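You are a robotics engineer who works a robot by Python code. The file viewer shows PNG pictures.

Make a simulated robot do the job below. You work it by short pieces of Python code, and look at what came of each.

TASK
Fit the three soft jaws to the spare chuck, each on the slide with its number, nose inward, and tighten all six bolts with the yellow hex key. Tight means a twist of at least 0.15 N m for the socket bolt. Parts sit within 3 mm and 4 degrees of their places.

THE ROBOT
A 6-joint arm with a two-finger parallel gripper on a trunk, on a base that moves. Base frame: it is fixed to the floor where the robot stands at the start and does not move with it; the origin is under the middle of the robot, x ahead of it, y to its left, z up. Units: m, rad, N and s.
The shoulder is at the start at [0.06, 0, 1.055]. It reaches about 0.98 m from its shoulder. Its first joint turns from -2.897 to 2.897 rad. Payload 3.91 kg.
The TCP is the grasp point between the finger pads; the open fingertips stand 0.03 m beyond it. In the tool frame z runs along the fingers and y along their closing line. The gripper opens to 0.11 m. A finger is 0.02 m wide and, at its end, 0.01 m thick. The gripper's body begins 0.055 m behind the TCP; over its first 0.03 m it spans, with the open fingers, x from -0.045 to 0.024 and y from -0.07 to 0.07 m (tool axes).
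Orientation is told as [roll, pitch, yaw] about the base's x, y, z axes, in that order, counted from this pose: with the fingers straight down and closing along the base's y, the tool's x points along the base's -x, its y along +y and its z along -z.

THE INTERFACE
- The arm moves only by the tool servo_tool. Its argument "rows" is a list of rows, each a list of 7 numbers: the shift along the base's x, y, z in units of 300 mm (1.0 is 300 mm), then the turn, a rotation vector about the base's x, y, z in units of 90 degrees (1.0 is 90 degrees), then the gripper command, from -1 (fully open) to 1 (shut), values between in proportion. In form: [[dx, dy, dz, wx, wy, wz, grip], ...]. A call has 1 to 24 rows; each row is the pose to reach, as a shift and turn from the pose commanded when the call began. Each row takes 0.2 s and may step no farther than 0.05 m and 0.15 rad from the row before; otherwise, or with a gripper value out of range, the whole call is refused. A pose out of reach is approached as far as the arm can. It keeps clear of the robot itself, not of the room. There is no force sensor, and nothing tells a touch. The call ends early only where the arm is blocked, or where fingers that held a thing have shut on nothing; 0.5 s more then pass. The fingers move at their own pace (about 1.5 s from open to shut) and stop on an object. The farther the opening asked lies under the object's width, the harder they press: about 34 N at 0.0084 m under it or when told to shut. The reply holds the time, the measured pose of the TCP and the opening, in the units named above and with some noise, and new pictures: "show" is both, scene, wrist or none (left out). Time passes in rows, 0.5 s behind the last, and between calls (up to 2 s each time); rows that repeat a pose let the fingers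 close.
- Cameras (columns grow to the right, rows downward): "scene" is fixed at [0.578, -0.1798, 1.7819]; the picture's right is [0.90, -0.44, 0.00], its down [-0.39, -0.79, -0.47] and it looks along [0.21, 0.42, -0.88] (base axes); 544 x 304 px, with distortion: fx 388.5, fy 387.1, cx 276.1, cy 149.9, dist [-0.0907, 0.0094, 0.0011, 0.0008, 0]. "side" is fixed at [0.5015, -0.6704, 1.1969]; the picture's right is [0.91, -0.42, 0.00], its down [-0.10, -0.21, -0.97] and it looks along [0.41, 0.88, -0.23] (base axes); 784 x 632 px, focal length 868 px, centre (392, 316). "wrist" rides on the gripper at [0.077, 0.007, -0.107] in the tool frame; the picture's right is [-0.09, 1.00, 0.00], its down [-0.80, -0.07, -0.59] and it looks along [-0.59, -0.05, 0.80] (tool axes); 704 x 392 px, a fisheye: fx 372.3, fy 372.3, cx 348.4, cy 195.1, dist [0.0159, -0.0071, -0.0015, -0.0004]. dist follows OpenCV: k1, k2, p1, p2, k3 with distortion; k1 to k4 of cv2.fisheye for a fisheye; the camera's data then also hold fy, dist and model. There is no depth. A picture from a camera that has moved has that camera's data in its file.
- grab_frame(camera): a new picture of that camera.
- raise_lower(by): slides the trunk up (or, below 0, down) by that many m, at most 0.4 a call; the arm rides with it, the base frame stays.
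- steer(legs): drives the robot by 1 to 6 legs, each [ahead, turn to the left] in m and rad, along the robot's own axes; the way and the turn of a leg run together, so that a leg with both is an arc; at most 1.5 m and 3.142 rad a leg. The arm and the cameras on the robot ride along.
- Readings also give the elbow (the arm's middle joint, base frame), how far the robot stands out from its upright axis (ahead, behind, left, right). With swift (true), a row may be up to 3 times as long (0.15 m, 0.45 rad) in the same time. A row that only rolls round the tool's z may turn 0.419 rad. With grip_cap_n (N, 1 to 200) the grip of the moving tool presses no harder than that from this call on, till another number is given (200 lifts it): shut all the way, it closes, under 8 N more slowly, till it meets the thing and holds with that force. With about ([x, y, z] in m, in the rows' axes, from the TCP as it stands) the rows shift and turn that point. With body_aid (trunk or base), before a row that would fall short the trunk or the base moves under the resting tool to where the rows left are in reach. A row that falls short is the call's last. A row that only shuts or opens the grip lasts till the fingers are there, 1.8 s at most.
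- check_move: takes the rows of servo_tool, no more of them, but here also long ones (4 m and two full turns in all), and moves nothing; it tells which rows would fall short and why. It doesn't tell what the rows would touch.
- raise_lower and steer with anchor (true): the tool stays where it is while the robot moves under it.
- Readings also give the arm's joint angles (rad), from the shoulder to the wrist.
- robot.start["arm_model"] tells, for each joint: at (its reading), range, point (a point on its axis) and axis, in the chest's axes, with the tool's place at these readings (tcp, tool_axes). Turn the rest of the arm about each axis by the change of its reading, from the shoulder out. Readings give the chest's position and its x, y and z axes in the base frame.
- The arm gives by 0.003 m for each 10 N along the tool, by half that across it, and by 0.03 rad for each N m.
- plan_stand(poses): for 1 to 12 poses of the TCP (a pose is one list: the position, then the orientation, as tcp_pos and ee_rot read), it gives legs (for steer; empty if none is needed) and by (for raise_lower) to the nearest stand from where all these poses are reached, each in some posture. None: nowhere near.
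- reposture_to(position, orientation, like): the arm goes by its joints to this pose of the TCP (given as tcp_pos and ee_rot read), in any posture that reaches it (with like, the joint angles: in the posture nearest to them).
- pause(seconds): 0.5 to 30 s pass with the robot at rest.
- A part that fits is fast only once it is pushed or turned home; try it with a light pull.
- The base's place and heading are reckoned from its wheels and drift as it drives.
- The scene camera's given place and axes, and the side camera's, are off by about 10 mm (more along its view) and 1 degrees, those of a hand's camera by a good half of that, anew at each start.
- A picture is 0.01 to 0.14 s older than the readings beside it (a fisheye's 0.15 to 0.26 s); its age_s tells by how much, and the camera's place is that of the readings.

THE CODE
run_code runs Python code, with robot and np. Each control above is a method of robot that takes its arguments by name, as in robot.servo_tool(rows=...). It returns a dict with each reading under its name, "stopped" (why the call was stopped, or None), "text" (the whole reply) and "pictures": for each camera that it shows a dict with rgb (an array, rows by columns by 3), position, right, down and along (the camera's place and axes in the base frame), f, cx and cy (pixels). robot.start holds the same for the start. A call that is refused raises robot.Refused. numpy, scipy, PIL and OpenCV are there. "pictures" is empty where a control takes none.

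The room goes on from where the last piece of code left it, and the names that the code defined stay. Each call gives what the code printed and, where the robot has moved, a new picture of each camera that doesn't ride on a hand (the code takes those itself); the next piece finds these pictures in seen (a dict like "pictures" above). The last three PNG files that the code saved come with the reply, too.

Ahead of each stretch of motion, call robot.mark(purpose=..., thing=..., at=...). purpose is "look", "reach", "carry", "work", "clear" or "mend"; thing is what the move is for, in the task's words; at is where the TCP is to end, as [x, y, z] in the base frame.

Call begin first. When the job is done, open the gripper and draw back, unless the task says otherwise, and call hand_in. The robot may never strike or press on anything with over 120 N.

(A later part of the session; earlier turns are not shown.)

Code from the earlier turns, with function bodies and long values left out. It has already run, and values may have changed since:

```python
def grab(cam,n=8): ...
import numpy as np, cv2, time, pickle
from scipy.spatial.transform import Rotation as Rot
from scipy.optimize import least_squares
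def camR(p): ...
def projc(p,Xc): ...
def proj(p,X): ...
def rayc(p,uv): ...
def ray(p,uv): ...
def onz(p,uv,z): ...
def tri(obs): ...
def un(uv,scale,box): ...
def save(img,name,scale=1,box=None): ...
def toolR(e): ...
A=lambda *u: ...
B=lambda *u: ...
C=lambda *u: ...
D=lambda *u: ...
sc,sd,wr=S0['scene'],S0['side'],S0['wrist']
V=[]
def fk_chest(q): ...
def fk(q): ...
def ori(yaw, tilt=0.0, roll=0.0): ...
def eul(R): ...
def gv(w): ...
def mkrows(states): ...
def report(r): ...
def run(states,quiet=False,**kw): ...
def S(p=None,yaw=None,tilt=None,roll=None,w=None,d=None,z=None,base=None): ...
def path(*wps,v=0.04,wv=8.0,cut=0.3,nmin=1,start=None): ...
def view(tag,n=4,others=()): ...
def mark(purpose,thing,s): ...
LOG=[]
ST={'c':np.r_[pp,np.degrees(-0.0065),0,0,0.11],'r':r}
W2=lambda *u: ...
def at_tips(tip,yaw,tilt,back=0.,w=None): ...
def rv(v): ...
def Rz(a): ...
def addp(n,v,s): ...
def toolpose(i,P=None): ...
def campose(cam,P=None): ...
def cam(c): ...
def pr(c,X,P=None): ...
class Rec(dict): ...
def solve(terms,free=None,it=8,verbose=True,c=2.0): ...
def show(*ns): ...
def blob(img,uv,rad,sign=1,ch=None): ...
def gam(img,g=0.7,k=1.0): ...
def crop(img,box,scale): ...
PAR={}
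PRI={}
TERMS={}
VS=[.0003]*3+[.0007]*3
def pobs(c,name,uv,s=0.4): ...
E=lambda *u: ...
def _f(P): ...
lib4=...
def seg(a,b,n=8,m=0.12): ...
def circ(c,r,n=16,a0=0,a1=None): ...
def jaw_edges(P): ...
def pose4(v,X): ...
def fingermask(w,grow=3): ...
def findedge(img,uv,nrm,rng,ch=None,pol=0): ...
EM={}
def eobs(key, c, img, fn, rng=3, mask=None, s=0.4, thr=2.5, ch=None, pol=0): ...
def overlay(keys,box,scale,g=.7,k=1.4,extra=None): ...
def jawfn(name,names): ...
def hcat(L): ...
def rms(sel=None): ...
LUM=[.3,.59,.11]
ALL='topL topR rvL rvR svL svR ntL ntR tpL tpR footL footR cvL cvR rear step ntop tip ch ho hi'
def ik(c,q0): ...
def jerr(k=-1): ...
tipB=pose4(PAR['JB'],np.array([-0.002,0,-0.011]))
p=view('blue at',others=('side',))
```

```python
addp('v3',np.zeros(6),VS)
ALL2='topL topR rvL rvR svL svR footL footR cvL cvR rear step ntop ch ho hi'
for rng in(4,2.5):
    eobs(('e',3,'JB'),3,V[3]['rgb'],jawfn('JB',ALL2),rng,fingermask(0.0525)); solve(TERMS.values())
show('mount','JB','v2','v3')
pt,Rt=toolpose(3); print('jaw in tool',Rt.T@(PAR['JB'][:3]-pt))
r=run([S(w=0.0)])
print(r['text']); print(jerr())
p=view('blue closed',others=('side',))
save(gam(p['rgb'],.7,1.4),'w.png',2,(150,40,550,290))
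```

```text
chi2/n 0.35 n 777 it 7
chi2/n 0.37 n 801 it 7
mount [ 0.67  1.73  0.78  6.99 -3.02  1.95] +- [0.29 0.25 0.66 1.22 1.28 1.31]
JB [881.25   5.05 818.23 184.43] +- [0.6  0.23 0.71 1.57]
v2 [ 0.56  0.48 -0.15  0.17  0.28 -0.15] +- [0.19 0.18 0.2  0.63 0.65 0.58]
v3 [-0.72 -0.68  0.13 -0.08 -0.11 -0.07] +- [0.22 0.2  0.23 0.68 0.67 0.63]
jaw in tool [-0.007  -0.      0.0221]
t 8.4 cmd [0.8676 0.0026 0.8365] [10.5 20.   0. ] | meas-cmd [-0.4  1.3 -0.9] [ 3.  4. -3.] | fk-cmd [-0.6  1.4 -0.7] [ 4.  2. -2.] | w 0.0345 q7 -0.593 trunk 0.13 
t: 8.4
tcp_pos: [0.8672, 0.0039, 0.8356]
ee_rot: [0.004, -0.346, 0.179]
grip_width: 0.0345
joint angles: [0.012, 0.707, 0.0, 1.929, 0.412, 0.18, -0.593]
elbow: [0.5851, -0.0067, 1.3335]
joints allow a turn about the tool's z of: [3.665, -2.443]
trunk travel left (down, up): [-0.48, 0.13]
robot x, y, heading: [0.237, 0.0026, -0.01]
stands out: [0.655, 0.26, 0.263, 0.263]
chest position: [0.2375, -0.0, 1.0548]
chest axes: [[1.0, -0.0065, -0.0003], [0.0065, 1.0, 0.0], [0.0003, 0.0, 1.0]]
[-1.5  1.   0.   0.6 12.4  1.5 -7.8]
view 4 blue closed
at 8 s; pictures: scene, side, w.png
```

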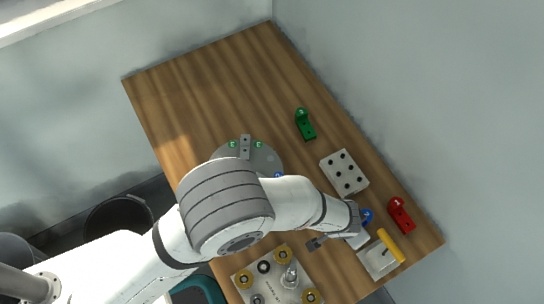

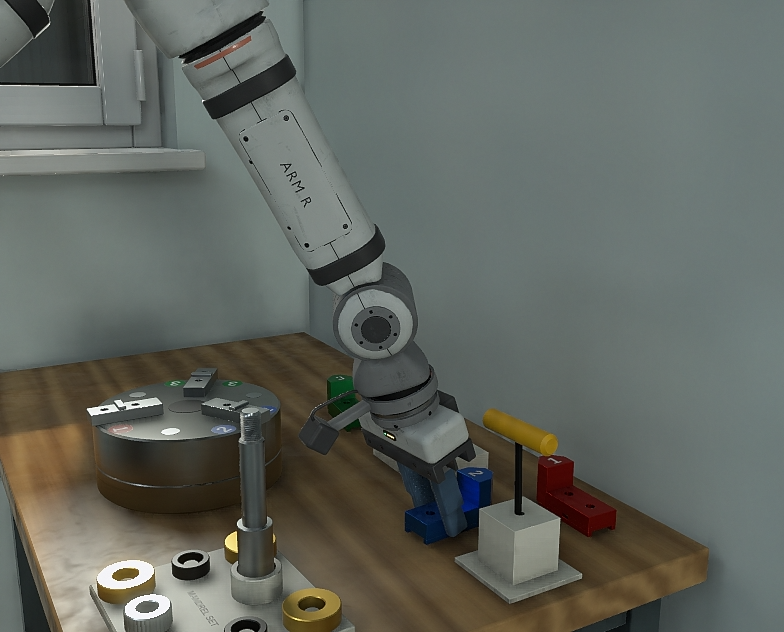

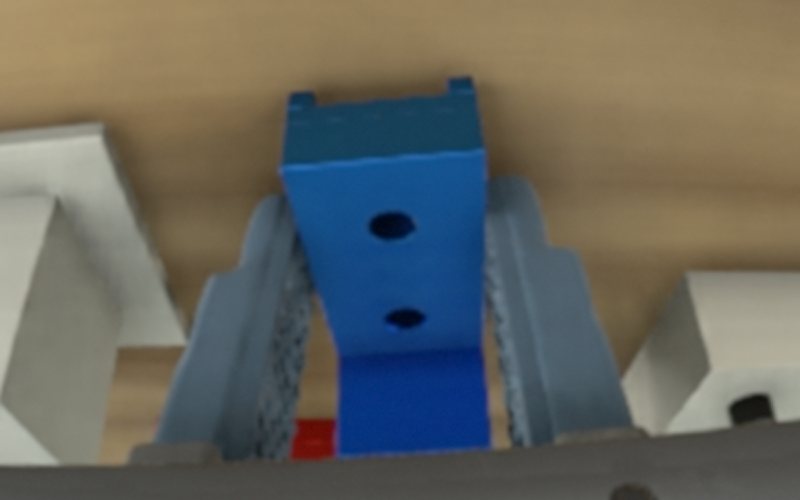

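```python
VS=[.0006]*3+[.001]*3
for i in range(4): PRI['v%d'%i]=(np.zeros(6),np.array(VS))
def simq(states):
    q=np.array(ST['r']['joint angles']); out=[]
    for s in states: q=ik(s,q); out.append(q)
    return np.array(out)
w1=at_tips([0.858,0.004,0.90],10.5,20); w2=at_tips([0.795,0.125,0.945],85,20)
st=path(w1,w2,cut=0.5); print(simq(st).round(2)[::2])
mark('carry','soft jaw 2 (blue)',at_tips([0.7275,0.1765,0.893],123.5,20))
r=run(st); print(jerr())
p=view('blue mid',others=('side',))
save(gam(p['rgb'],.8,1.2),'w.png',2,(0,0,704,290))
```

```text
[[ 0.01  0.67  0.    1.94  0.35  0.2  -0.54]
 [ 0.01  0.52  0.    1.98  0.34  0.32 -0.61]
 [-0.    0.47  0.    1.99  0.46  0.42 -0.96]
 [-0.02  0.45  0.    1.99  0.52  0.52 -1.23]
 [-0.04  0.44  0.    1.97  0.53  0.62 -1.46]
 [-0.08  0.44  0.    1.94  0.51  0.73 -1.65]
 [-0.1   0.44  0.    1.92  0.5   0.79 -1.75]]
t 11.6 cmd [0.7941 0.1148 0.9732] [85. 20.  0.] | meas-cmd [-0.2  0.9  0.7] [0. 6. 2.] | fk-cmd [-0.8  0.7  0.7] [1. 6. 3.] | w 0.0345 q7 -1.744 trunk 0.13 
[-0.9  0.1  0.  -2.6 -2.2  8.6  2.3]
view 5 blue mid
at 12 s; pictures: scene, side, w.png
```

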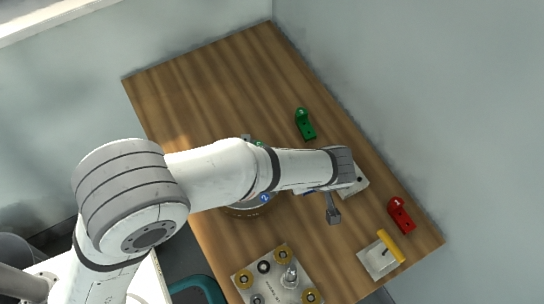

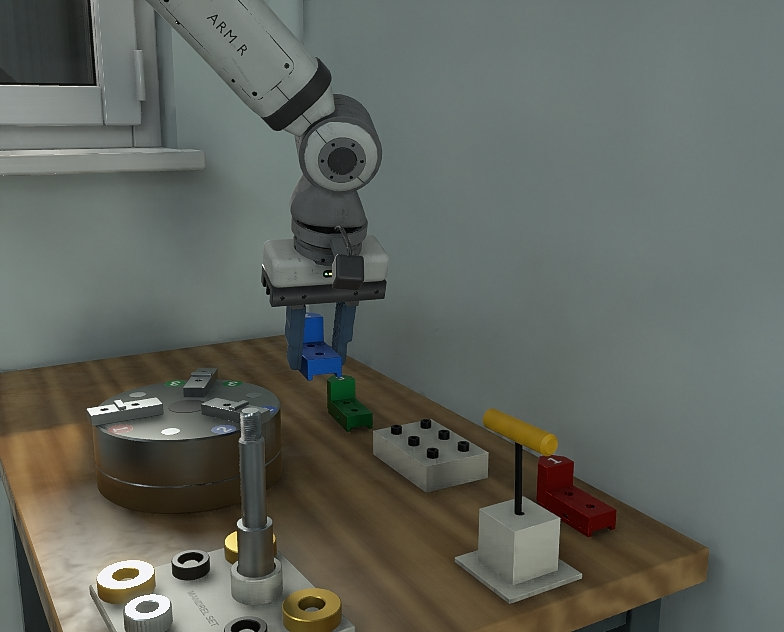

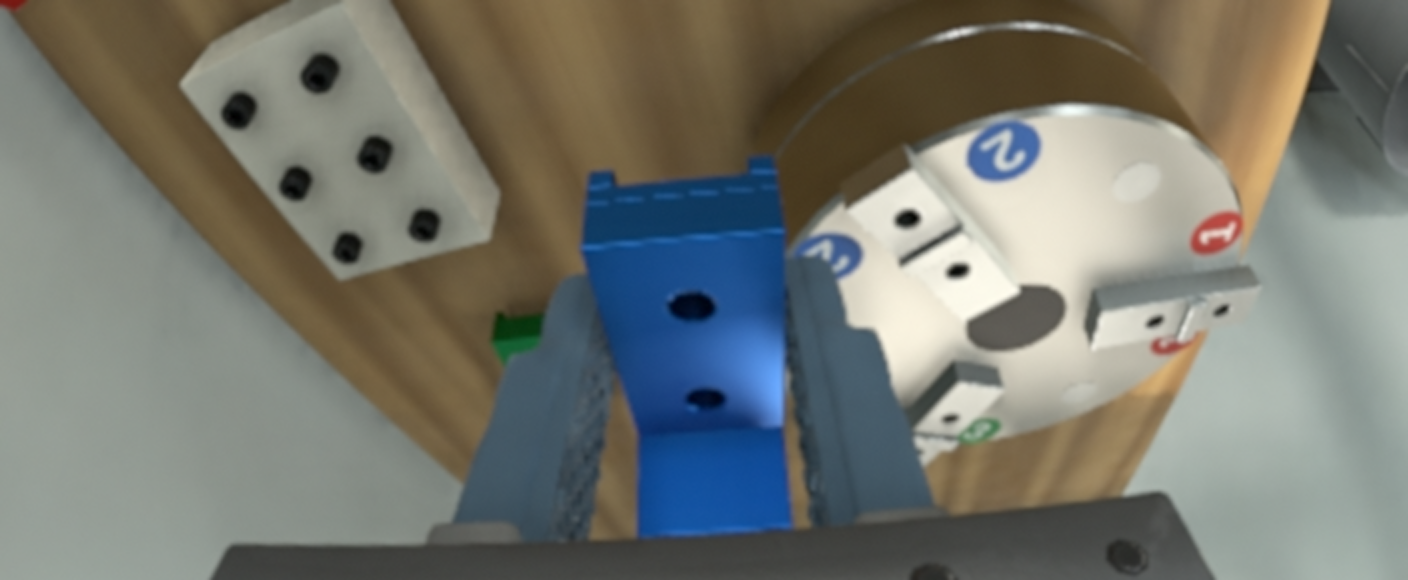

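```python
lib5 = r'''
def slidepose(k,P=None):
    P=P or PAR; c=P['CK']; a=c[3]+(k-1)*2*np.pi/3
    return np.r_[c[:3]-P['ck'][0]*np.array([np.cos(a),np.sin(a),0]),a]
def ck_edge(P,n):
    rm,hw,xr,xf,h,kw,kh,hr,cr,nx,ny,nr,gp,gr=P['ck']; hp=P['jaw'][10]
    if n=='C': return pose4(P['CK'],circ([0,0,-h],cr,24))
    k=int(n[0]); e=n[1:]
    X={'ho':lambda:circ([-hp,0,0],hr,12),'hi':lambda:circ([hp,0,0],hr,12),
       'nL':lambda:circ([nx,ny,-h],nr,20),'nR':lambda:circ([nx,-ny,-h],nr,20),
       'g':lambda:circ([rm+gp,0,-h],gr,14),
       'rear':lambda:seg([xr,-hw,0],[xr,hw,0],6),'front':lambda:seg([xf,-hw,0],[xf,hw,0],6),
       'rearb':lambda:seg([xr,-hw,-h],[xr,hw,-h],6),'frontb':lambda:seg([xf,-hw,-h],[xf,hw,-h],6),
       'rvL':lambda:seg([xr,hw,0],[xr,hw,-h],3,.25),'rvR':lambda:seg([xr,-hw,0],[xr,-hw,-h],3,.25),
       'fvL':lambda:seg([xf,hw,0],[xf,hw,-h],3,.25),'fvR':lambda:seg([xf,-hw,0],[xf,-hw,-h],3,.25),
       'iL':lambda:seg([0.008,hw,0],[xf,hw,0],7),'iR':lambda:seg([0.008,-hw,0],[xf,-hw,0],7),
       'oL':lambda:seg([xr,hw,0],[-0.006,hw,0],6),'oR':lambda:seg([xr,-hw,0],[-0.006,-hw,0],6),
       'bL':lambda:seg([xr+.006,hw,-h],[xf,hw,-h],10),'bR':lambda:seg([xr+.006,-hw,-h],[xf,-hw,-h],10)}[e]()
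    return pose4(slidepose(k,P),X)
def ckfn(names): return lambda P:[ck_edge(P,n) for n in names.split()]
def bkfn(names,name='BK',dim='bk'):
    def fn(P):
        a,b,h=P[dim]; c=np.array([[-a,b,0],[a,b,0],[a,-b,0],[-a,-b,0]]); dz=np.array([0,0,h]); L=[]
        for n in names.split():
            i=int(n[1]); j=(i+1)%4
            L.append(pose4(P[name],{'t':lambda:seg(c[i],c[j],12,.08),'b':lambda:seg(c[i]-dz,c[j]-dz,10,.08),'v':lambda:seg(c[i],c[i]-dz,4,.2)}[n[0]]()))
        return L
    return fn
HR=Rot.from_euler('y',0).as_matrix()
def inhand(P,name,X):
    d=P[name]; return X@(rv(d[3:])@HR0[name]).T+d[:3]
def hjawfn(name,names,i=None):
    def fn(P):
        Eo=jaw_edges(P); L=[inhand(P,name,Eo[n]()) for n in names.split()]
        if i is not None:
            p,R=toolpose(i,P); L=[x@R.T+p for x in L]
        return L
    return fn
def hullmask(c,Xs,shape=(392,704),grow=3):
    M=np.zeros(shape,np.uint8)
    for X in Xs: cv2.fillConvexPoly(M,cv2.convexHull(np.round(pr(c,X)).astype(np.int32)),1)
    return cv2.dilate(M,np.ones((2*grow+1,2*grow+1),np.uint8))>0
def box8(x,y,z): return np.array([[a,b,c] for a in x for b in y for c in z],float)
JH=[box8((-.034,0,.045),(-.0175,.0175),(-.02,0)),np.vstack([box8((.03,.046),(-.0175,.0175),(-.015,.026)),box8((.06,),(-.007,.007),(-.015,.026))])]
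CKC='C '+' '.join('%d%s'%(k,e) for k in(1,2,3) for e in('ho','hi','nL','nR','g'))
'''
open('lib5.py','w').write(lib5); exec(lib5)
HR0={}
addp('v4',np.zeros(6),VS); addp('v5',np.zeros(6),VS)
for k,uv,rad in [('s2o',W2(906,218),8),('s2i',W2(958,271),7),('s1i',W2(1155,321),5),('s1o',W2(1221,310),4.5),('s3i',W2(950,418),5)]: pobs(5,k,blob(V[5]['rgb'],uv,rad),0.3)
for k,uv in [('d12',W2(1136,182)),('k2',W2(181,82)),('k1',W2(341,281)),('k0',W2(492,240))]: pobs(5,k,uv,0.8)
solve(TERMS.values(),it=12)
cc=(PAR['s1i']+PAR['s2i']+PAR['s3i'])/3
addp('CK',np.r_[cc,np.radians(3.5)],1); addp('ck',[.073,.012,-.034,.043,.012,.003,.003,.004,.022,-.014,.034,.012,.077,.009],.003)
for k in(1,2,3): TERMS['tieS%d'%k]=lambda P,k=k:(pose4(slidepose(k,P),np.array([[P['jaw'][10],0,0],[-P['jaw'][10],0,0]]))-np.array([P['s%di'%k],P['s%do'%k]]))/0.0001
addp('BK',np.r_[sum(PAR['k%d'%i] for i in range(4))/4,np.radians(3.6)],1); addp('bk',[.04,.06,.03],.003)
TERMS['tieBK']=lambda P:(pose4(P['BK'],np.array([[-1,1,0],[1,1,0],[1,-1,0],[-1,-1,0]])*P['bk'])-np.array([P['k%d'%i] for i in range(4)]))/0.0005
solve(TERMS.values(),it=12); show('mount','CK','ck','BK','bk','v5')
sp=slidepose(2); loc=lambda X:(X-sp[:3])@Rz(sp[3])
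print(loc(onz(cam(5),W2(1004,151),sp[2]-.012)),loc(onz(cam(5),[W2(912,167),W2(846,208),W2(1019,289),W2(970,319)],sp[2])))
pt,Rt=toolpose(3); HR0['HB']=Rt.T@Rz(PAR['JB'][3]); addp('HB',np.r_[Rt.T@(PAR['JB'][:3]-pt),0,0,0],[.003]*3+[.02]*3)
rms(lambda k:str(k).startswith('tie'))
```

```text
chi2/n 0.36 n 819 it 6
chi2/n 0.35 n 849 it 6
mount [ 0.69  2.07  0.16  9.38 -1.38  1.69] +- [0.29 0.31 0.59 1.32 1.3  1.58]
CK [686.32 236.53 890.43  81.94] +- [0.55 0.85 0.77 2.34]
ck [ 72.14  12.   -34.    43.    12.     3.     3.     4.    22.   -14.    34.    12.    77.     9.  ] +- [0.25 3.   3.   3.   3.   3.   3.   3.   3.   3.   3.   3.   3.   3.  ]
BK [937.45 146.88 827.61  71.3 ] +- [0.86 0.81 0.93 5.41]
bk [39.96 60.25 30.  ] +- [0.37 0.42 3.  ]
v5 [ 0.6  -0.22  0.7   0.09 -0.31 -0.58] +- [0.46 0.48 0.43 0.96 0.9  0.92]
[-0.0079  0.0342 -0.012 ] [[-0.0321  0.012   0.    ]
 [-0.0323 -0.0112  0.    ]
 [ 0.0402  0.0122  0.    ]
 [ 0.0424 -0.0091  0.    ]]
{'tieJB': 0.21, 'tieJR': 0.53, 'tieJG': 0.18, 'tieS1': 0.16, 'tieS2': 0.12, 'tieS3': 0.3, 'tieBK': 0.28}
at 12 s; pictures: none, as the robot has not moved
```

```python
addp('ck',[.0722,.0118,-.032,.041,.012,.003,.003,.004,.022,-.008,.034,.012,.077,.009],.003)
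def wmask(i,held=None):
    M=fingermask(V[i]['r']['grip_width'])
    if held: M|=hullmask('tool',[inhand(PAR,held,x) for x in JH])
    return M
HJ='topL topR rvL rvR svL svR footL footR cvL cvR rear ntop ch ho hi'
for rng in(5,3,2):
    eobs(('e',5,'CK'),5,V[5]['rgb'],ckfn('2ho 2hi 1ho 1hi 3hi 2nL 2nR 1nR 3g 2g 2rear 2front 1front 1iL 1iR 3front 3iL 3iR'),rng,wmask(5,'HB'),ch=LUM)
    eobs(('e',5,'C'),5,V[5]['rgb'],lambda P:[pose4(P['CK'],circ([0,0,-P['ck'][4]],P['ck'][8],20,0.2,3.6))],rng,ch=LUM)
    eobs(('e','scene','CK'),'scene',sc['rgb'],ckfn('C 1nL 1nR 2nL 2nR 3nL 3nR'),min(rng,2.5),s=.4)
    eobs(('e','side','CK'),'side',sd['rgb'],ckfn('1nR 2nL 3g 2g 1iR 1oR 1iL 1oL 1rear 1front 1fvR 1rvR 1bR 2iL 2fvL 2front 2iR 3front 3rear 3fvR 3frontb'),min(rng,2.5),s=.5,ch=LUM)
    eobs(('e',5,'BK'),5,V[5]['rgb'],bkfn('t0 t1 b2 b3 v0'),rng,ch=LUM,s=.6)
    eobs(('e','side','BK'),'side',sd['rgb'],bkfn('v0 b3 t3 t2 v3'),min(rng,2.5),ch=LUM,s=.6)
    for i in(1,2): eobs(('e',i,'BK'),i,V[i]['rgb'],bkfn('t0 b3 v0'),rng,wmask(i),ch=LUM,s=.6)
    eobs(('e',5,'HB'),'tool',V[5]['rgb'],hjawfn('HB',HJ),rng)
    eobs(('e','s5','HB'),'side',V[5]['side']['rgb'],hjawfn('HB','rear ch rvR svR ntop',5),min(rng,3),s=.5)
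    solve(TERMS.values())
show('mount','side','CK','ck','BK','bk','HB','JB','JR','JG','jaw',*['v%d'%i for i in(0,1,2,3,5)]); rms()
save(hcat([overlay([('e',5,'CK'),('e',5,'C'),('e',5,'HB')],(280,50,640,275),4)]),'a.png')
save(hcat([overlay([('e','side','CK')],(80,360,290,445),5),overlay([('e','s5','HB')],(280,300,360,385),5)]),'b.png')
```

```text
chi2/n 0.49 n 1579 it 7
chi2/n 0.48 n 1586 it 7
chi2/n 0.46 n 1601 it 7
mount [ 1.15  2.06  0.56  9.65 -4.73  0.92] +- [0.25 0.27 0.55 1.01 0.86 1.56]
side [ 3.19 -2.63  2.27 -4.53 -1.78 -2.09] +- [1.43 1.93 1.05 0.83 0.72 1.79]
CK [686.33 237.02 889.67  82.51] +- [0.53 0.77 0.68 1.85]
ck [ 72.25  12.31 -31.96  42.36  11.31   3.     3.     3.63  20.6   -8.3   34.15  11.65  76.38   8.74] +- [0.21 0.1  0.15 0.16 0.07 3.   3.   0.05 0.11 0.09 0.11 0.06 0.24 0.09]
BK [937.87 147.51 827.72  69.79] +- [0.71 0.68 0.77 2.62]
bk [40.17 60.19 29.82] +- [0.17 0.21 0.23]
HB [ -6.4   -0.24  19.61  -4.8  -12.18   4.35] +- [0.32 0.11 0.65 3.68 2.19 1.79]
JB [880.43   4.93 818.9  185.43] +- [0.55 0.35 0.75 1.83]
JR [1011.61  -33.64  818.98 1635.75] +- [0.88 0.48 0.77 4.03]
JG [ 912.46  319.16  817.7  1523.08] +- [ 0.88  1.3   0.93 11.02]
jaw [ 17.41 -34.24  30.2   26.16  19.67  14.93  12.42  45.13  55.32   8.49  15.94   4.06] +- [0.05 0.11 0.14 0.11 0.1  0.09 0.06 0.48 2.26 1.99 0.05 0.03]
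v0 [ 0.1   0.11 -0.2   0.38 -0.32  0.92] +- [0.45 0.49 0.43 0.87 0.85 0.77]
v1 [-0.31  0.54 -0.29 -0.58  0.33 -0.13] +- [0.32 0.31 0.34 0.76 0.84 0.69]
v2 [ 0.41  0.49 -0.13  0.72  0.48 -0.03] +- [0.31 0.31 0.33 0.74 0.86 0.7 ]
v3 [-0.92 -0.78  0.34 -0.08  0.17  0.09] +- [0.33 0.33 0.39 0.95 0.92 0.83]
v5 [ 0.73 -0.35  0.3   0.52 -1.05 -0.61] +- [0.41 0.45 0.36 0.81 0.77 0.82]
{'fing': 0.97, 'fingside': 0.83, 'tieJB': 0.32, 'tieJR': 0.59, 'tieJG': 0.19, ('e', 1, 'JB'): 0.84, ('e', 2, 'JB'): 0.85, ('e', 'side', 'JB'): 0.79, ('e', 'side', 'JR'): 0.75, ('e', 1, 'JR'): 0.62, ('e', 3, 'JB'): 0.91, 'tieS1': 0.21, 'tieS2': 0.16, 'tieS3': 0.22, 'tieBK': 0.37, ('e', 5, 'CK'): 0.65, ('e', 5, 'C'): 0.25, ('e', 'scene', 'CK'): 2.54, ('e', 'side', 'CK'): 1.03, ('e', 5, 'BK'): 0.14, ('e', 'side', 'BK'): 0.66, ('e', 1, 'BK'): 0.26, ('e', 2, 'BK'): 0.21, ('e', 5, 'HB'): 0.89, ('e', 's5', 'HB'): 0.87}
at 12 s; pictures: a.png, b.png
```

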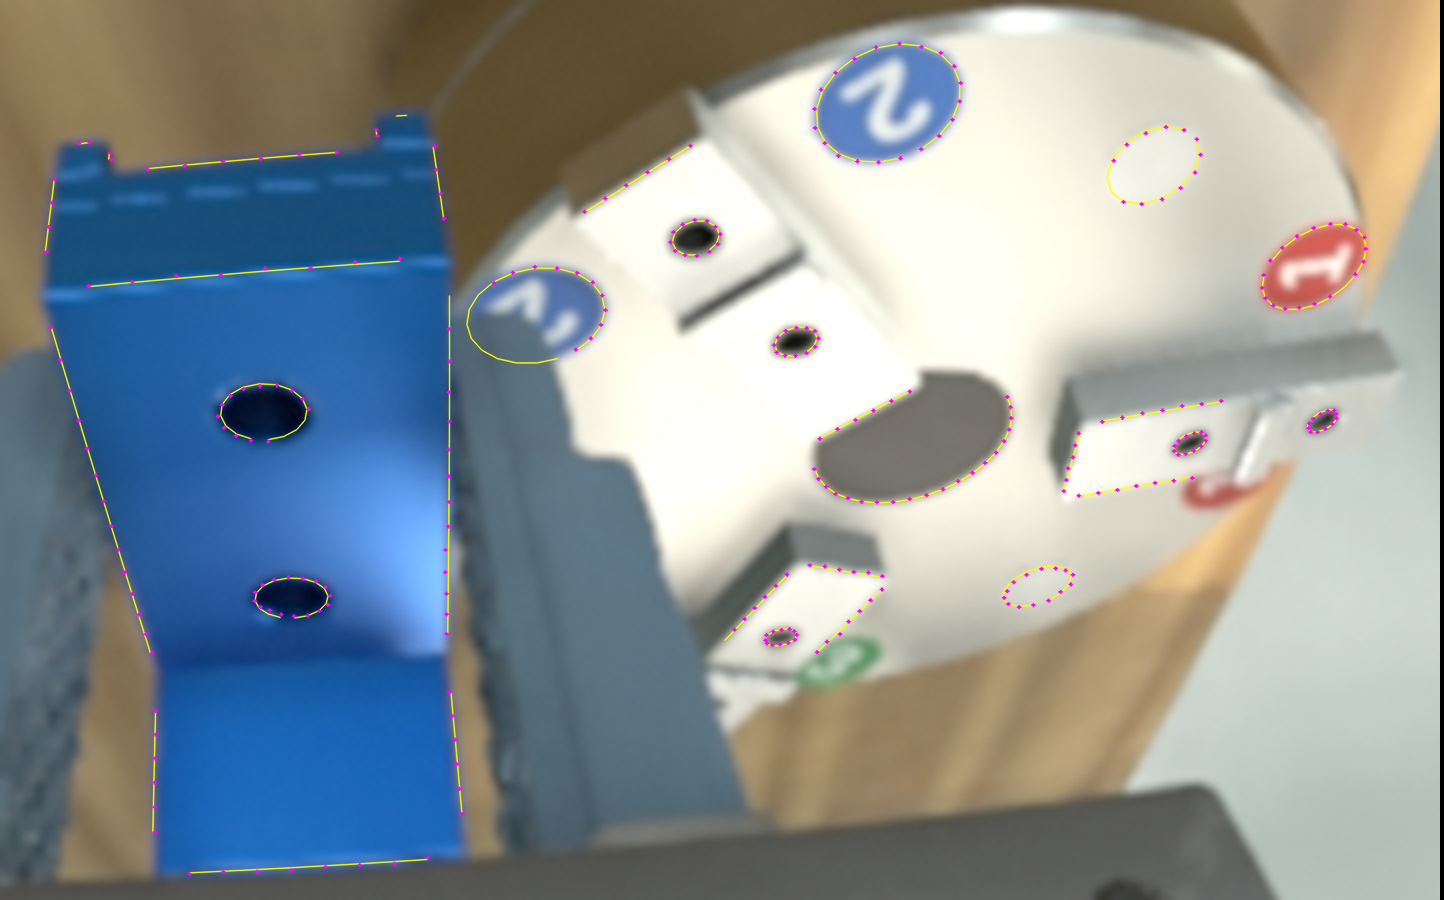

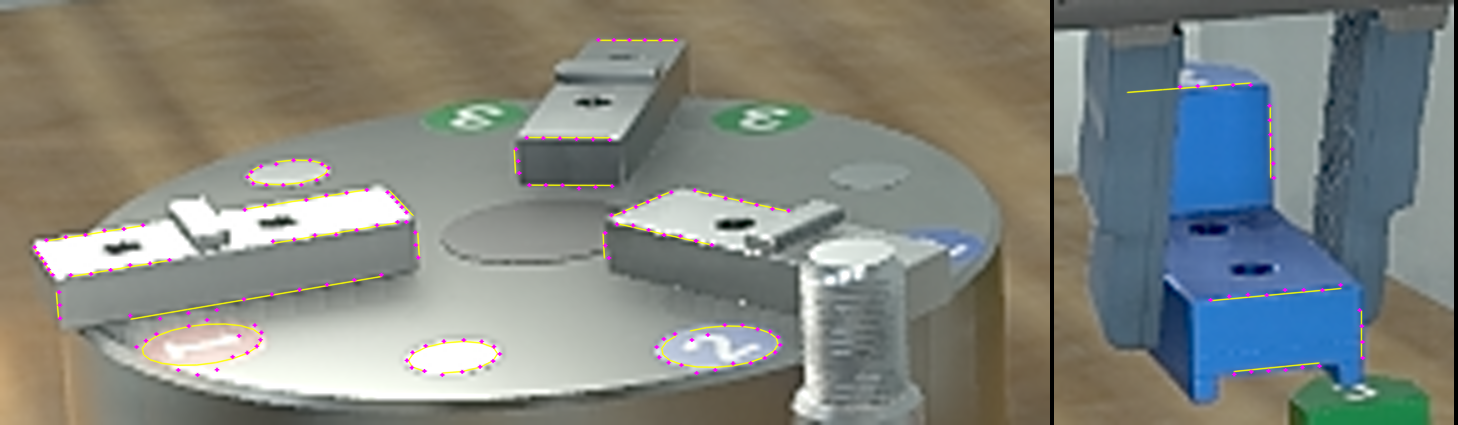

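```python
TERMS.pop(('e','scene','CK'))
eobs(('e','side','CK'),'side',sd['rgb'],ckfn('3g 2g 1iR 1oR 1iL 1oL 1rear 1front 1fvR 1rvR 2iL 2fvL 2front 2iR 3front 3rear 3fvR'),2,s=.7,ch=LUM)
solve(TERMS.values()); show('mount','CK','ck','HB')
def state_from(p,R,yawref):
    e=eul(R); yaw=e[2]+360*np.round((yawref-e[2])/360); return S(p=p,yaw=yaw,tilt=-e[1],roll=e[0])
def jawgoal(h,k,dz,yawref):
    sp=slidepose(k); d=PAR[h]; R=Rz(sp[3])@(rv(d[3:])@HR0[h]).T
    return state_from(sp[:3]+[0,0,0.015+dz]-R@d[:3],R,yawref)
def jawerr(h,k,i):
    sp=slidepose(k); p,R=toolpose(i); d=PAR[h]; Rj=R@rv(d[3:])@HR0[h]; pj=p+R@d[:3]
    e=(pj-sp[:3]-[0,0,0.015])@Rz(sp[3]); a=Rot.from_matrix(Rz(sp[3]).T@Rj).as_rotvec()
    print('jaw vs seat (along,left,up) mm',np.round(e*1e3,2),'rot mrad',np.round(a*1e3,1)); return e,a
g=jawgoal('HB',2,0.012,123); print(g)
r=run(path(jawgoal('HB',2,0.04,123),g,v=0.025,cut=0.5)); print(jerr())
p=view('blue over',others=('side',))
save(gam(p['rgb'],.8,1.2),'w.png',2,(0,0,704,290))
```

```text
chi2/n 0.34 n 1427 it 6
mount [ 1.14  2.07  0.53  9.66 -4.64  1.07] +- [0.25 0.28 0.55 1.04 0.88 1.56]
CK [686.28 236.95 889.82  82.62] +- [0.54 0.77 0.69 1.88]
ck [ 72.27  12.36 -32.01  42.42  11.27   3.     3.     3.64  20.56  -8.33  34.16  11.72  76.47   8.69] +- [0.21 0.1  0.15 0.17 0.08 3.   3.   0.05 0.12 0.1  0.12 0.06 0.25 0.09]
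HB [ -6.44  -0.24  19.66  -4.79 -12.18   4.5 ] +- [0.32 0.11 0.65 3.69 2.2  1.79]
[  0.7344   0.167    0.9332 124.6347  19.371   -0.0707   0.    ]
t 13.8 cmd [0.7344 0.167  0.9332] [124.6  19.4  -0.1] | meas-cmd [0.6 0.5 1.9] [1. 1. 1.] | fk-cmd [-1.   0.4  1.9] [1. 2. 2.] | w 0.0345 q7 -2.248 trunk 0.13 
[-0.8 -3.7  0.   0.2 -0.9  6.   0.6]
view 6 blue over
at 14 s; pictures: scene, side, w.png
```

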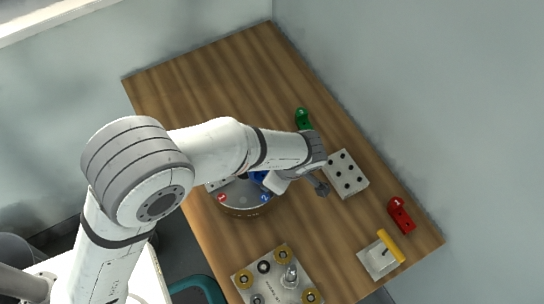

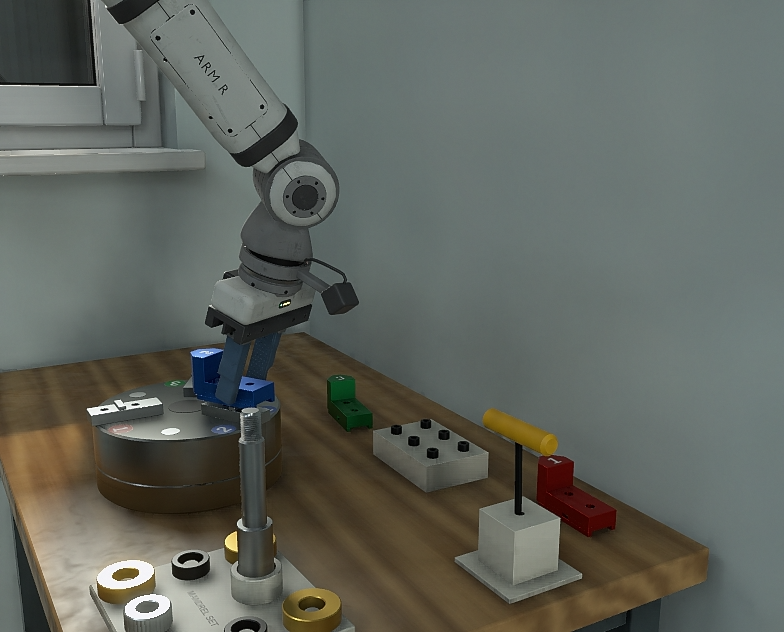

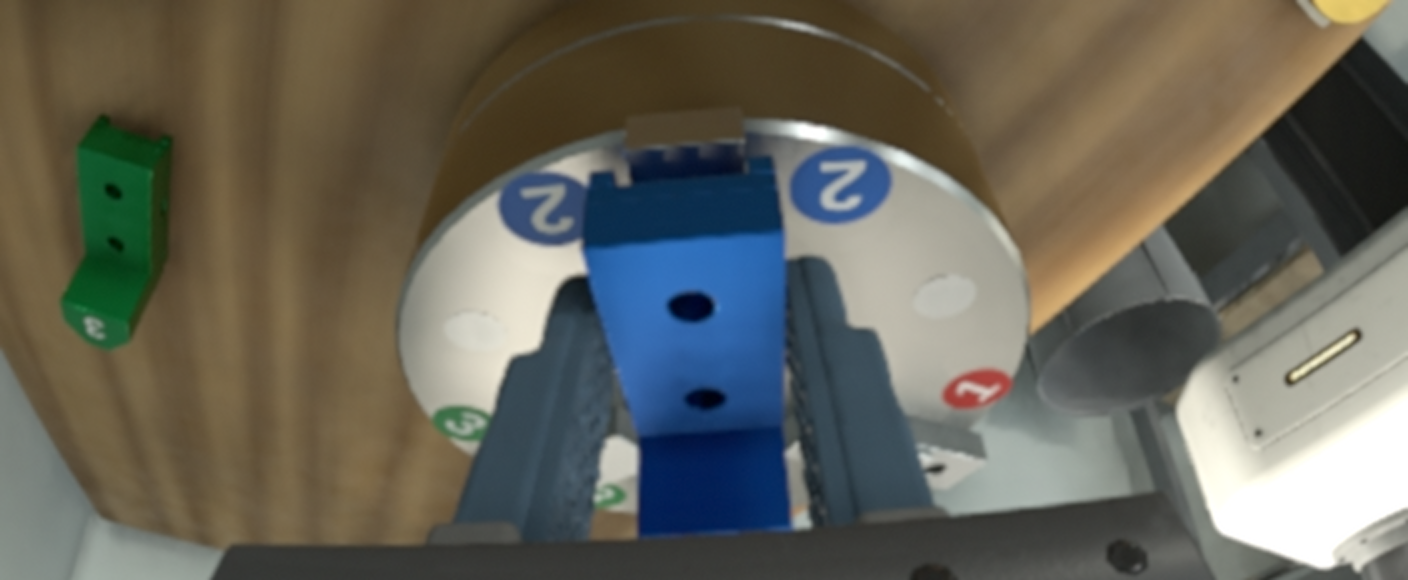

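```python
i=6; addp('v6',np.zeros(6),VS)
# slide's real height is 12 mm; stickers stand a little proud
_ck_edge=ck_edge
def ck_edge(P,n):
    if n[1:]=='rearb':
        hw,xr=P['ck'][1:3]; return pose4(slidepose(int(n[0]),P),seg([xr,-hw,-.012],[xr,hw,-.012],6))
    return _ck_edge(P,n)
for k,uv,rad in [('g_o',W2(113,190),6),('g_i',W2(115,244),5.5)]: pobs(6,k,blob(V[6]['rgb'],uv,rad),0.3)
for rng in(5,3,2):
    eobs(('e',i,'CK'),i,V[i]['rgb'],ckfn('2nL 2nR 1nR 3nL 3g 1g 2rear 2rearb 2rvL 2rvR'),rng,wmask(i,'HB'),ch=LUM,thr=2)
    eobs(('e',i,'HB'),'tool',V[i]['rgb'],hjawfn('HB',HJ),min(rng,3),ch=LUM)
    eobs(('e','s6','HB'),'side',V[i]['side']['rgb'],hjawfn('HB','rear rvL rvR nvL ntL tpL svL',i),min(rng,3),s=.5)
    eobs(('e',i,'JG'),i,V[i]['rgb'],jawfn('JG','topR topL rear rvR svR ntop'),min(rng,3),s=.5)
    eobs(('e','side','JG'),'side',sd['rgb'],jawfn('JG','topR rear rvR svR svL rvL ntop'),min(rng,3),s=.5)
    solve(TERMS.values())
show('mount','side','CK','ck','HB','JB','JR','JG',*['v%d'%i for i in(0,1,2,3,5,6)]); rms(lambda k:k[1] in(6,'s6'))
jawerr('HB',2,6)
save(hcat([overlay([('e',i,'CK'),('e',i,'HB')],(210,45,515,275),3),overlay([('e','s6','HB')],(180,340,290,430),5,extra=ckfn('2iL 2fvL 2front')(PAR))]),'a.png')
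```

```text
chi2/n 0.45 n 1759 it 7
chi2/n 0.42 n 1756 it 7
chi2/n 0.40 n 1754 it 7
mount [ 1.41  1.97  0.3   9.21 -5.58  0.62] +- [0.22 0.25 0.5  0.86 0.74 1.51]
side [ 3.22 -3.64  2.83 -4.26 -1.31 -1.55] +- [1.35 1.89 1.   0.8  0.67 1.68]
CK [685.8  236.72 890.27  83.65] +- [0.45 0.63 0.62 1.72]
ck [ 72.27  12.35 -31.79  42.42  11.31   3.     3.     3.64  20.6   -8.26  34.19  11.81  76.57   8.81] +- [0.2  0.08 0.13 0.16 0.07 3.   3.   0.05 0.12 0.09 0.1  0.04 0.21 0.06]
HB [-6.35 -0.26 19.38 -3.33 -5.86  3.79] +- [0.29 0.11 0.59 2.8  1.79 1.65]
JB [880.35   5.02 819.07 185.67] +- [0.49 0.34 0.71 1.78]
JR [1011.68  -33.52  819.11 1634.43] +- [0.82 0.48 0.74 3.97]
JG [ 911.97  318.75  818.16 1519.62] +- [0.66 1.03 0.8  3.22]
v0 [-0.05  0.05 -0.18 -0.08  0.13  0.85] +- [0.43 0.48 0.41 0.84 0.85 0.75]
v1 [-0.32  0.6  -0.33 -0.79  0.58 -0.19] +- [0.32 0.31 0.32 0.74 0.84 0.68]
v2 [ 0.43  0.57 -0.19  0.65  0.61  0.02] +- [0.31 0.3  0.32 0.73 0.86 0.69]
v3 [-1.   -0.69  0.42 -0.16  0.24  0.23] +- [0.33 0.32 0.37 0.95 0.91 0.83]
v5 [ 0.31 -0.4   0.64  0.25 -1.31 -0.29] +- [0.32 0.36 0.32 0.74 0.68 0.72]
v6 [ 0.64 -0.13 -0.35  0.33  1.54 -0.22] +- [0.41 0.39 0.32 0.84 0.75 0.69]
{('e', 6, 'CK'): 0.89, ('e', 6, 'HB'): 1.37, ('e', 's6', 'HB'): 0.81, ('e', 6, 'JG'): 0.42}
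jaw vs seat (along,left,up) mm [ 0.19 -0.21 13.36] rot mrad [1.1 3.2 1.4]
at 14 s; pictures: a.png
```

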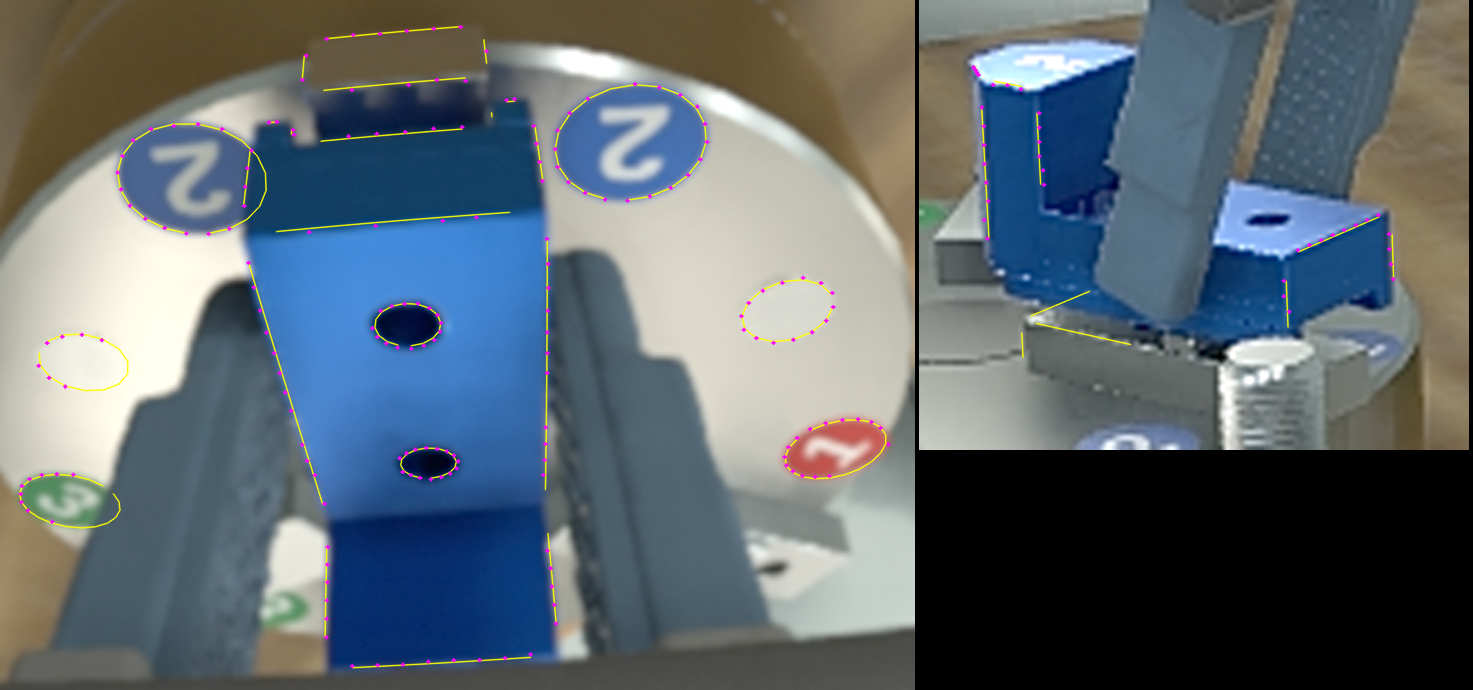

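```python
def quickjaw(h,k,names,sidenames=None,img=True,sbox=None):
    p=view('jaw %d'%k,others=('side',)); i=len(V)-1; addp('v%d'%i,np.zeros(6),VS)
    if 'v%d'%(i-1) in PAR: PAR['v%d'%i][:]=PAR['v%d'%(i-1)]
    keys=[('e',i,'CK')]
    for rng in(4,2):
        eobs(keys[0],i,p['rgb'],ckfn(names),rng,wmask(i,h),ch=LUM,thr=2)
        solve([TERMS[x] for x in keys],free=['v%d'%i],verbose=False)
    show('v%d'%i); e=jawerr(h,k,i)
    eobs(('t',i,h),'tool',p['rgb'],hjawfn(h,HJ),2,ch=LUM); f=TERMS.pop(('t',i,h)); res=f(PAR)*0.4; ids=EM[('t',i,h)][4]
    print('in-hand resid px',{n:round(float(np.median(res[ids==j])),1) for j,n in enumerate(HJ.split()) if n in('topL','topR','rear','ntop','ch') and (ids==j).any()})
    if img: save(hcat([overlay([keys[0],('t',i,h)],(230,45,480,275),3)]+([crop(gam(p['side']['rgb'],.7,1.4),sbox,6)] if sbox else [])),'a.png')
    return e
N2='2nL 2nR 1nR 3nL 3g 1g 2rear 2rearb 2rvL 2rvR'
r=run(path(S(d=[-0.0004,0,-0.0055]),v=0.003)); print(jerr())
quickjaw('HB',2,N2,img=False)
```

```text
t 14.7 cmd [0.734  0.167  0.9277] [124.6  19.4  -0.1] | meas-cmd [-0.5  0.4 -0.5] [ 1.  5. -0.] | fk-cmd [0.1 0.1 1.3] [1. 2. 1.] | w 0.0345 q7 -2.255 trunk 0.13 
[ 0.4 -0.9  0.  -2.7 -0.6  6.   0.6]
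view 7 jaw 2
v7 [-0.21 -1.09  0.79  0.42  1.84  0.34] +- [0.07 0.08 0.11 0.75 0.65 0.58]
jaw vs seat (along,left,up) mm [-0.74  0.53  8.4 ] rot mrad [1.1 2.8 0.6]
in-hand resid px {'topL': -0.0, 'topR': 0.6, 'rear': 0.8, 'ntop': -0.5, 'ch': 0.1}
at 15 s; pictures: scene, side
```

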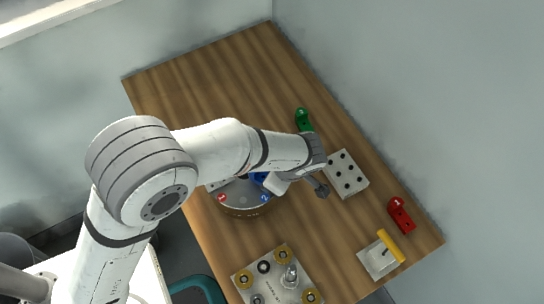

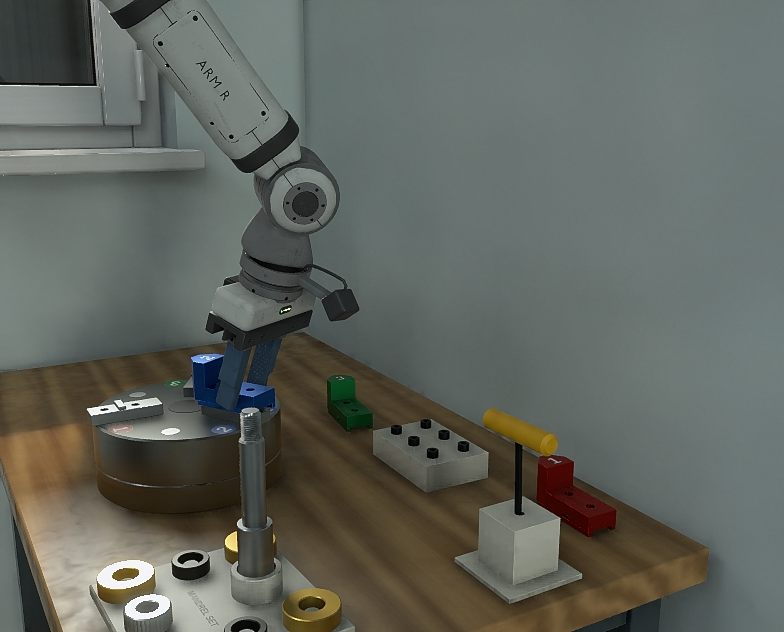

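```python
r=run([S(d=[0,0.0008,-z]) for z in(0.001,0.002,0.0035,0.0055,0.0075,0.0095)]); print(jerr())
quickjaw('HB',2,'2nL 2nR 1nR 3nL 3g 1g 2rearb',sbox=(180,350,290,440))
```

```text
t 16.2 cmd [0.734  0.1678 0.9182] [124.6  19.4  -0.1] | meas-cmd [0.6 0.1 4.3] [9. 6. 2.] | fk-cmd [ 0.2 -0.8  4.1] [10.  6.  0.] | w 0.0345 q7 -2.274 trunk 0.13 
[ 6.  -4.6  0.  -4.1  7.1 16.6 -7.8]
view 8 jaw 2
v8 [-0.2  -0.32  0.11 -1.34  2.79  0.25] +- [0.08 0.09 0.1  0.78 0.63 0.63]
jaw vs seat (along,left,up) mm [-0.11  0.05  1.12] rot mrad [ 1.1 -5.7 -0.5]
in-hand resid px {'topL': -0.1, 'topR': 0.5, 'rear': 0.9, 'ntop': -0.4, 'ch': 0.1}
at 16 s; pictures: scene, side, a.png
```

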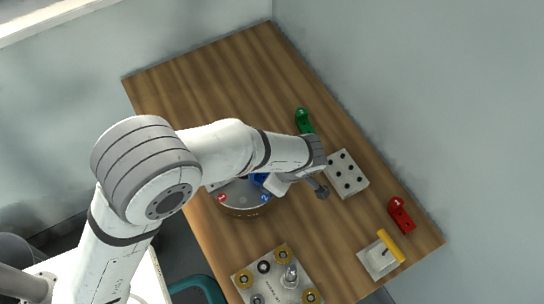

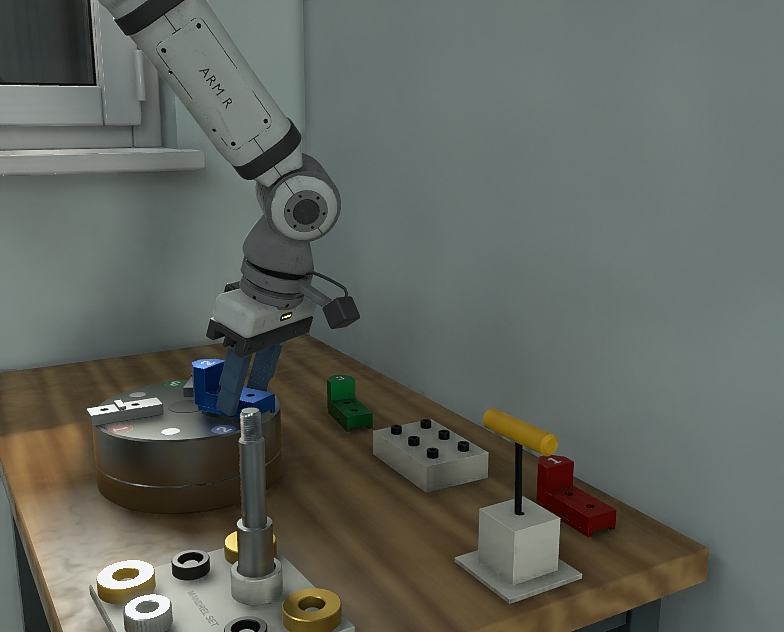

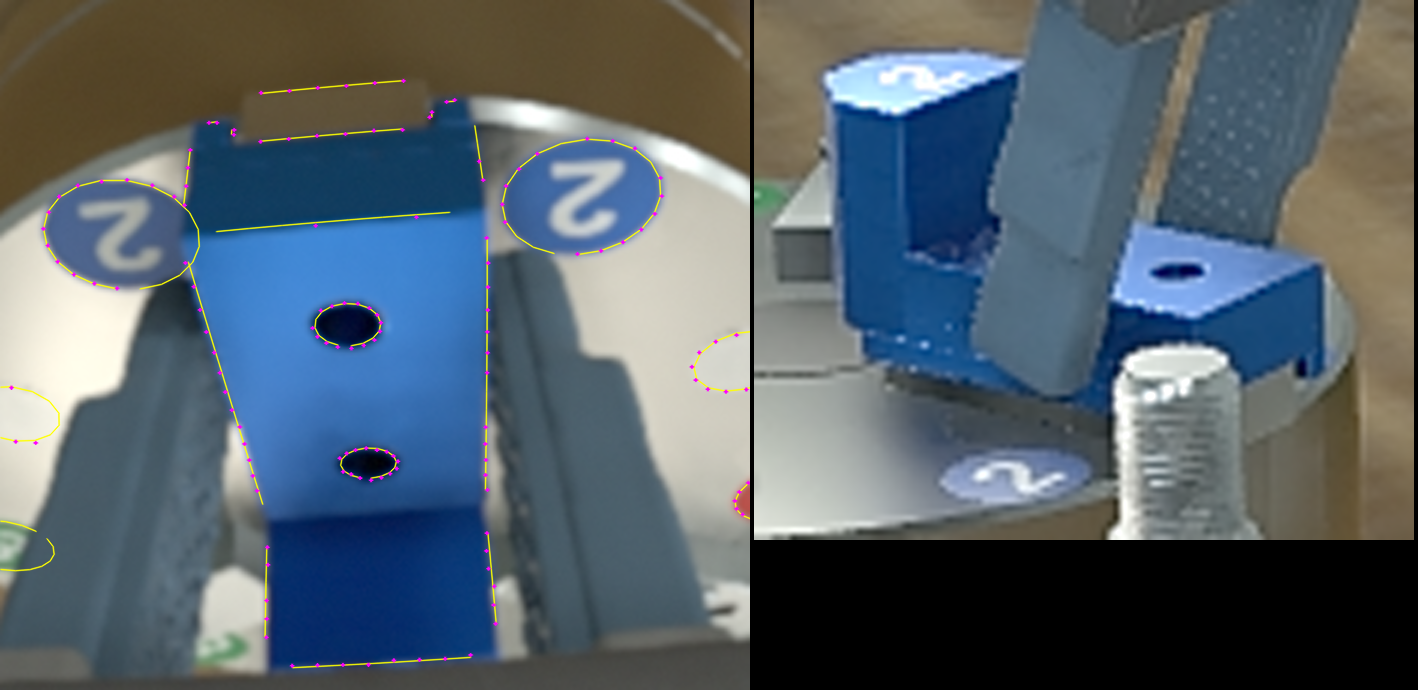

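```python
zt=ori(*ST['c'][3:6])[:,2]
g=S(d=-zt*0.05+[0,0,0.01],w=0.06)
mark('clear','soft jaw 2 (blue)',g)
s1=S(d=[0,0,0.002]); s2=S(d=[0,0,0.002],w=0.052)
r=run([s1,s2]+path(g,start=s2,v=0.025)); print(jerr())
p=view('blue released',others=('side',)); i=len(V)-1; addp('v%d'%i,np.zeros(6),VS)
addp('SB',slidepose(2)+[0,0,0.015,0],1)
for rng in(5,3,2):
    eobs(('e',i,'CK'),i,p['rgb'],ckfn('2nL 2nR 1nR 1nL 3nL 3nR 3g 1g 1hi 1ho 3hi 3ho'),rng,wmask(i)|hullmask(i,[pose4(PAR['SB'],x) for x in JH]),ch=LUM,thr=2)
    eobs(('e',i,'SB'),i,p['rgb'],jawfn('SB','topL topR svL svR rear ntop ho hi'),rng,wmask(i),ch=LUM)
    eobs(('e','s9','SB'),'side',p['side']['rgb'],jawfn('SB','topL topR rear rvR nvL ntL svL svR ntop ho hi'),min(rng,2.5),s=.5,ch=LUM)
    solve(TERMS.values(),free=['v%d'%i,'SB'],verbose=False)
sp=slidepose(2); print((PAR['SB']-sp)[:3]@Rz(sp[3])*1e3,(PAR['SB']-sp)[3]*1e3); show('v%d'%i)
save(hcat([overlay([('e',i,'CK'),('e',i,'SB')],(200,0,500,200),3),overlay([('e','s9','SB')],(180,350,290,440),5)]),'a.png')
```

```text
t 18.3 cmd [0.7434 0.1542 0.9754] [124.6  19.4  -0.1] | meas-cmd [ 0.  -1.3  0.5] [-3.  2.  1.] | fk-cmd [ 0.2 -1.6  0.9] [-2.  0.  1.] | w 0.0592 q7 -2.220 trunk 0.13 
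[ 2.6 -1.3  0.  -1.  -3.4  3.5 -0.3]
view 9 blue released
[-0.1765 -0.132  16.1791] 0.601717446854888
v9 [-0.62 -0.72 -0.65 -0.29  1.52  0.31] +- [0.1  0.11 0.14 0.72 0.73 0.59]
at 18 s; pictures: scene, side, a.png
```

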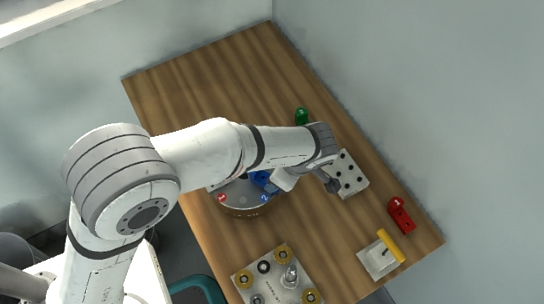

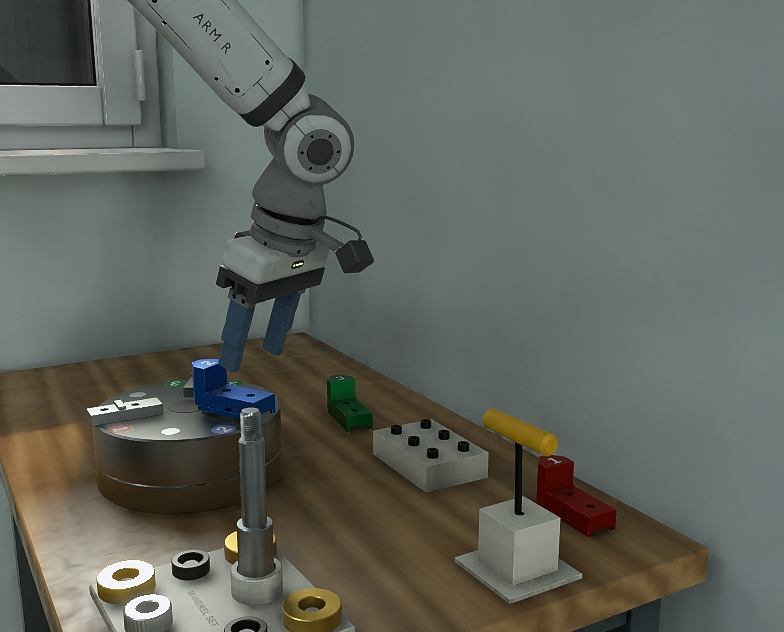

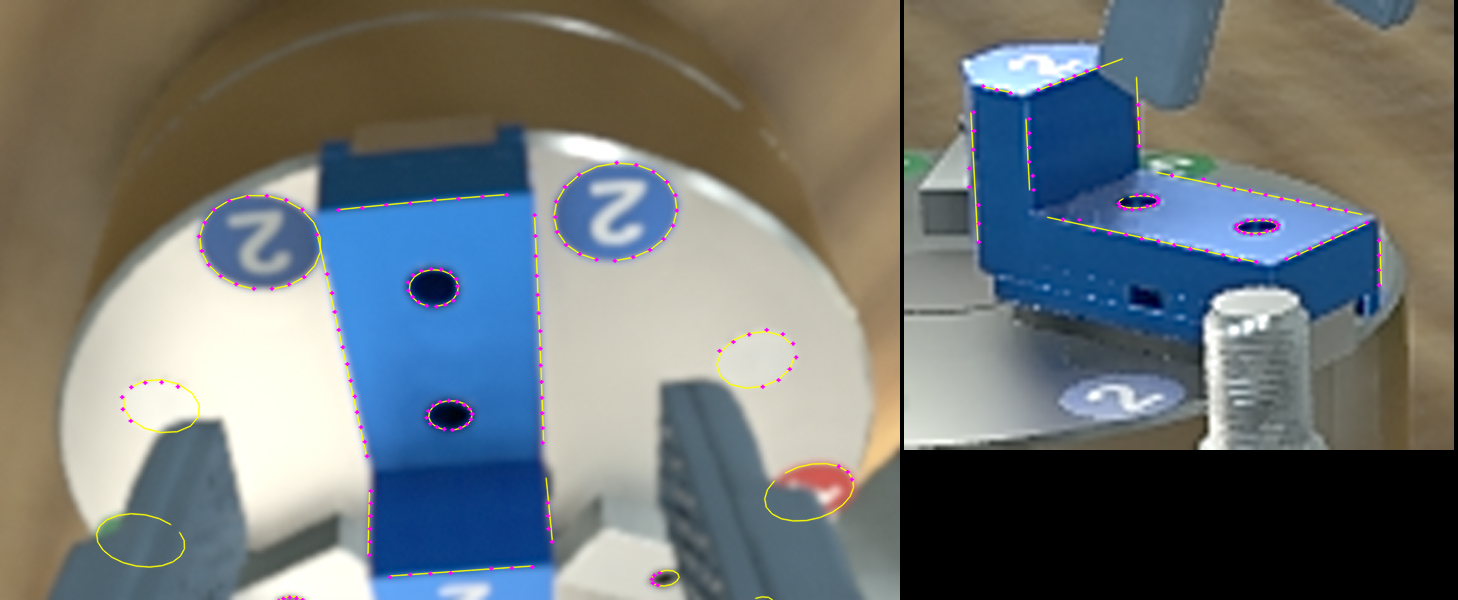

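```python
tipR=pose4(PAR['JR'],np.array([0.002,0,-0.014]))
mark('reach','soft jaw 1 (red)',at_tips(tipR,93.6,0))
g=at_tips(tipR-[0.002,0,0],93.6,0,0.055,0.056)
st=path(S(p=[0.985,-0.005,0.985],yaw=97,tilt=3,roll=0,w=0.056),g,cut=0.45); print(simq(st).round(2)[[0,-1]])
r=run(st); print(jerr())
p=view('red near',others=('side',)); i=len(V)-1; addp('v%d'%i,np.zeros(6),VS)
save(gam(p['rgb'],.7,1.3),'w.png',2,(0,0,704,290))
```

```text
[[-0.19  0.45  0.    1.88  0.36  0.97 -2.19]
 [ 0.04  1.04  0.    0.99  0.    1.11 -1.68]]
t 20.8 cmd [ 1.0096 -0.0315  0.8901] [93.6  0.   0. ] | meas-cmd [ 3.5 -0.8  2.2] [-2.  5. -2.] | fk-cmd [ 3.7 -0.9  2.3] [-2.  4. -1.] | w 0.0560 q7 -1.676 trunk 0.13 
[  0.5  12.1   0.  -31.2  -2.1  22.6   1.7]
view 10 red near
at 21 s; pictures: scene, side, w.png
```

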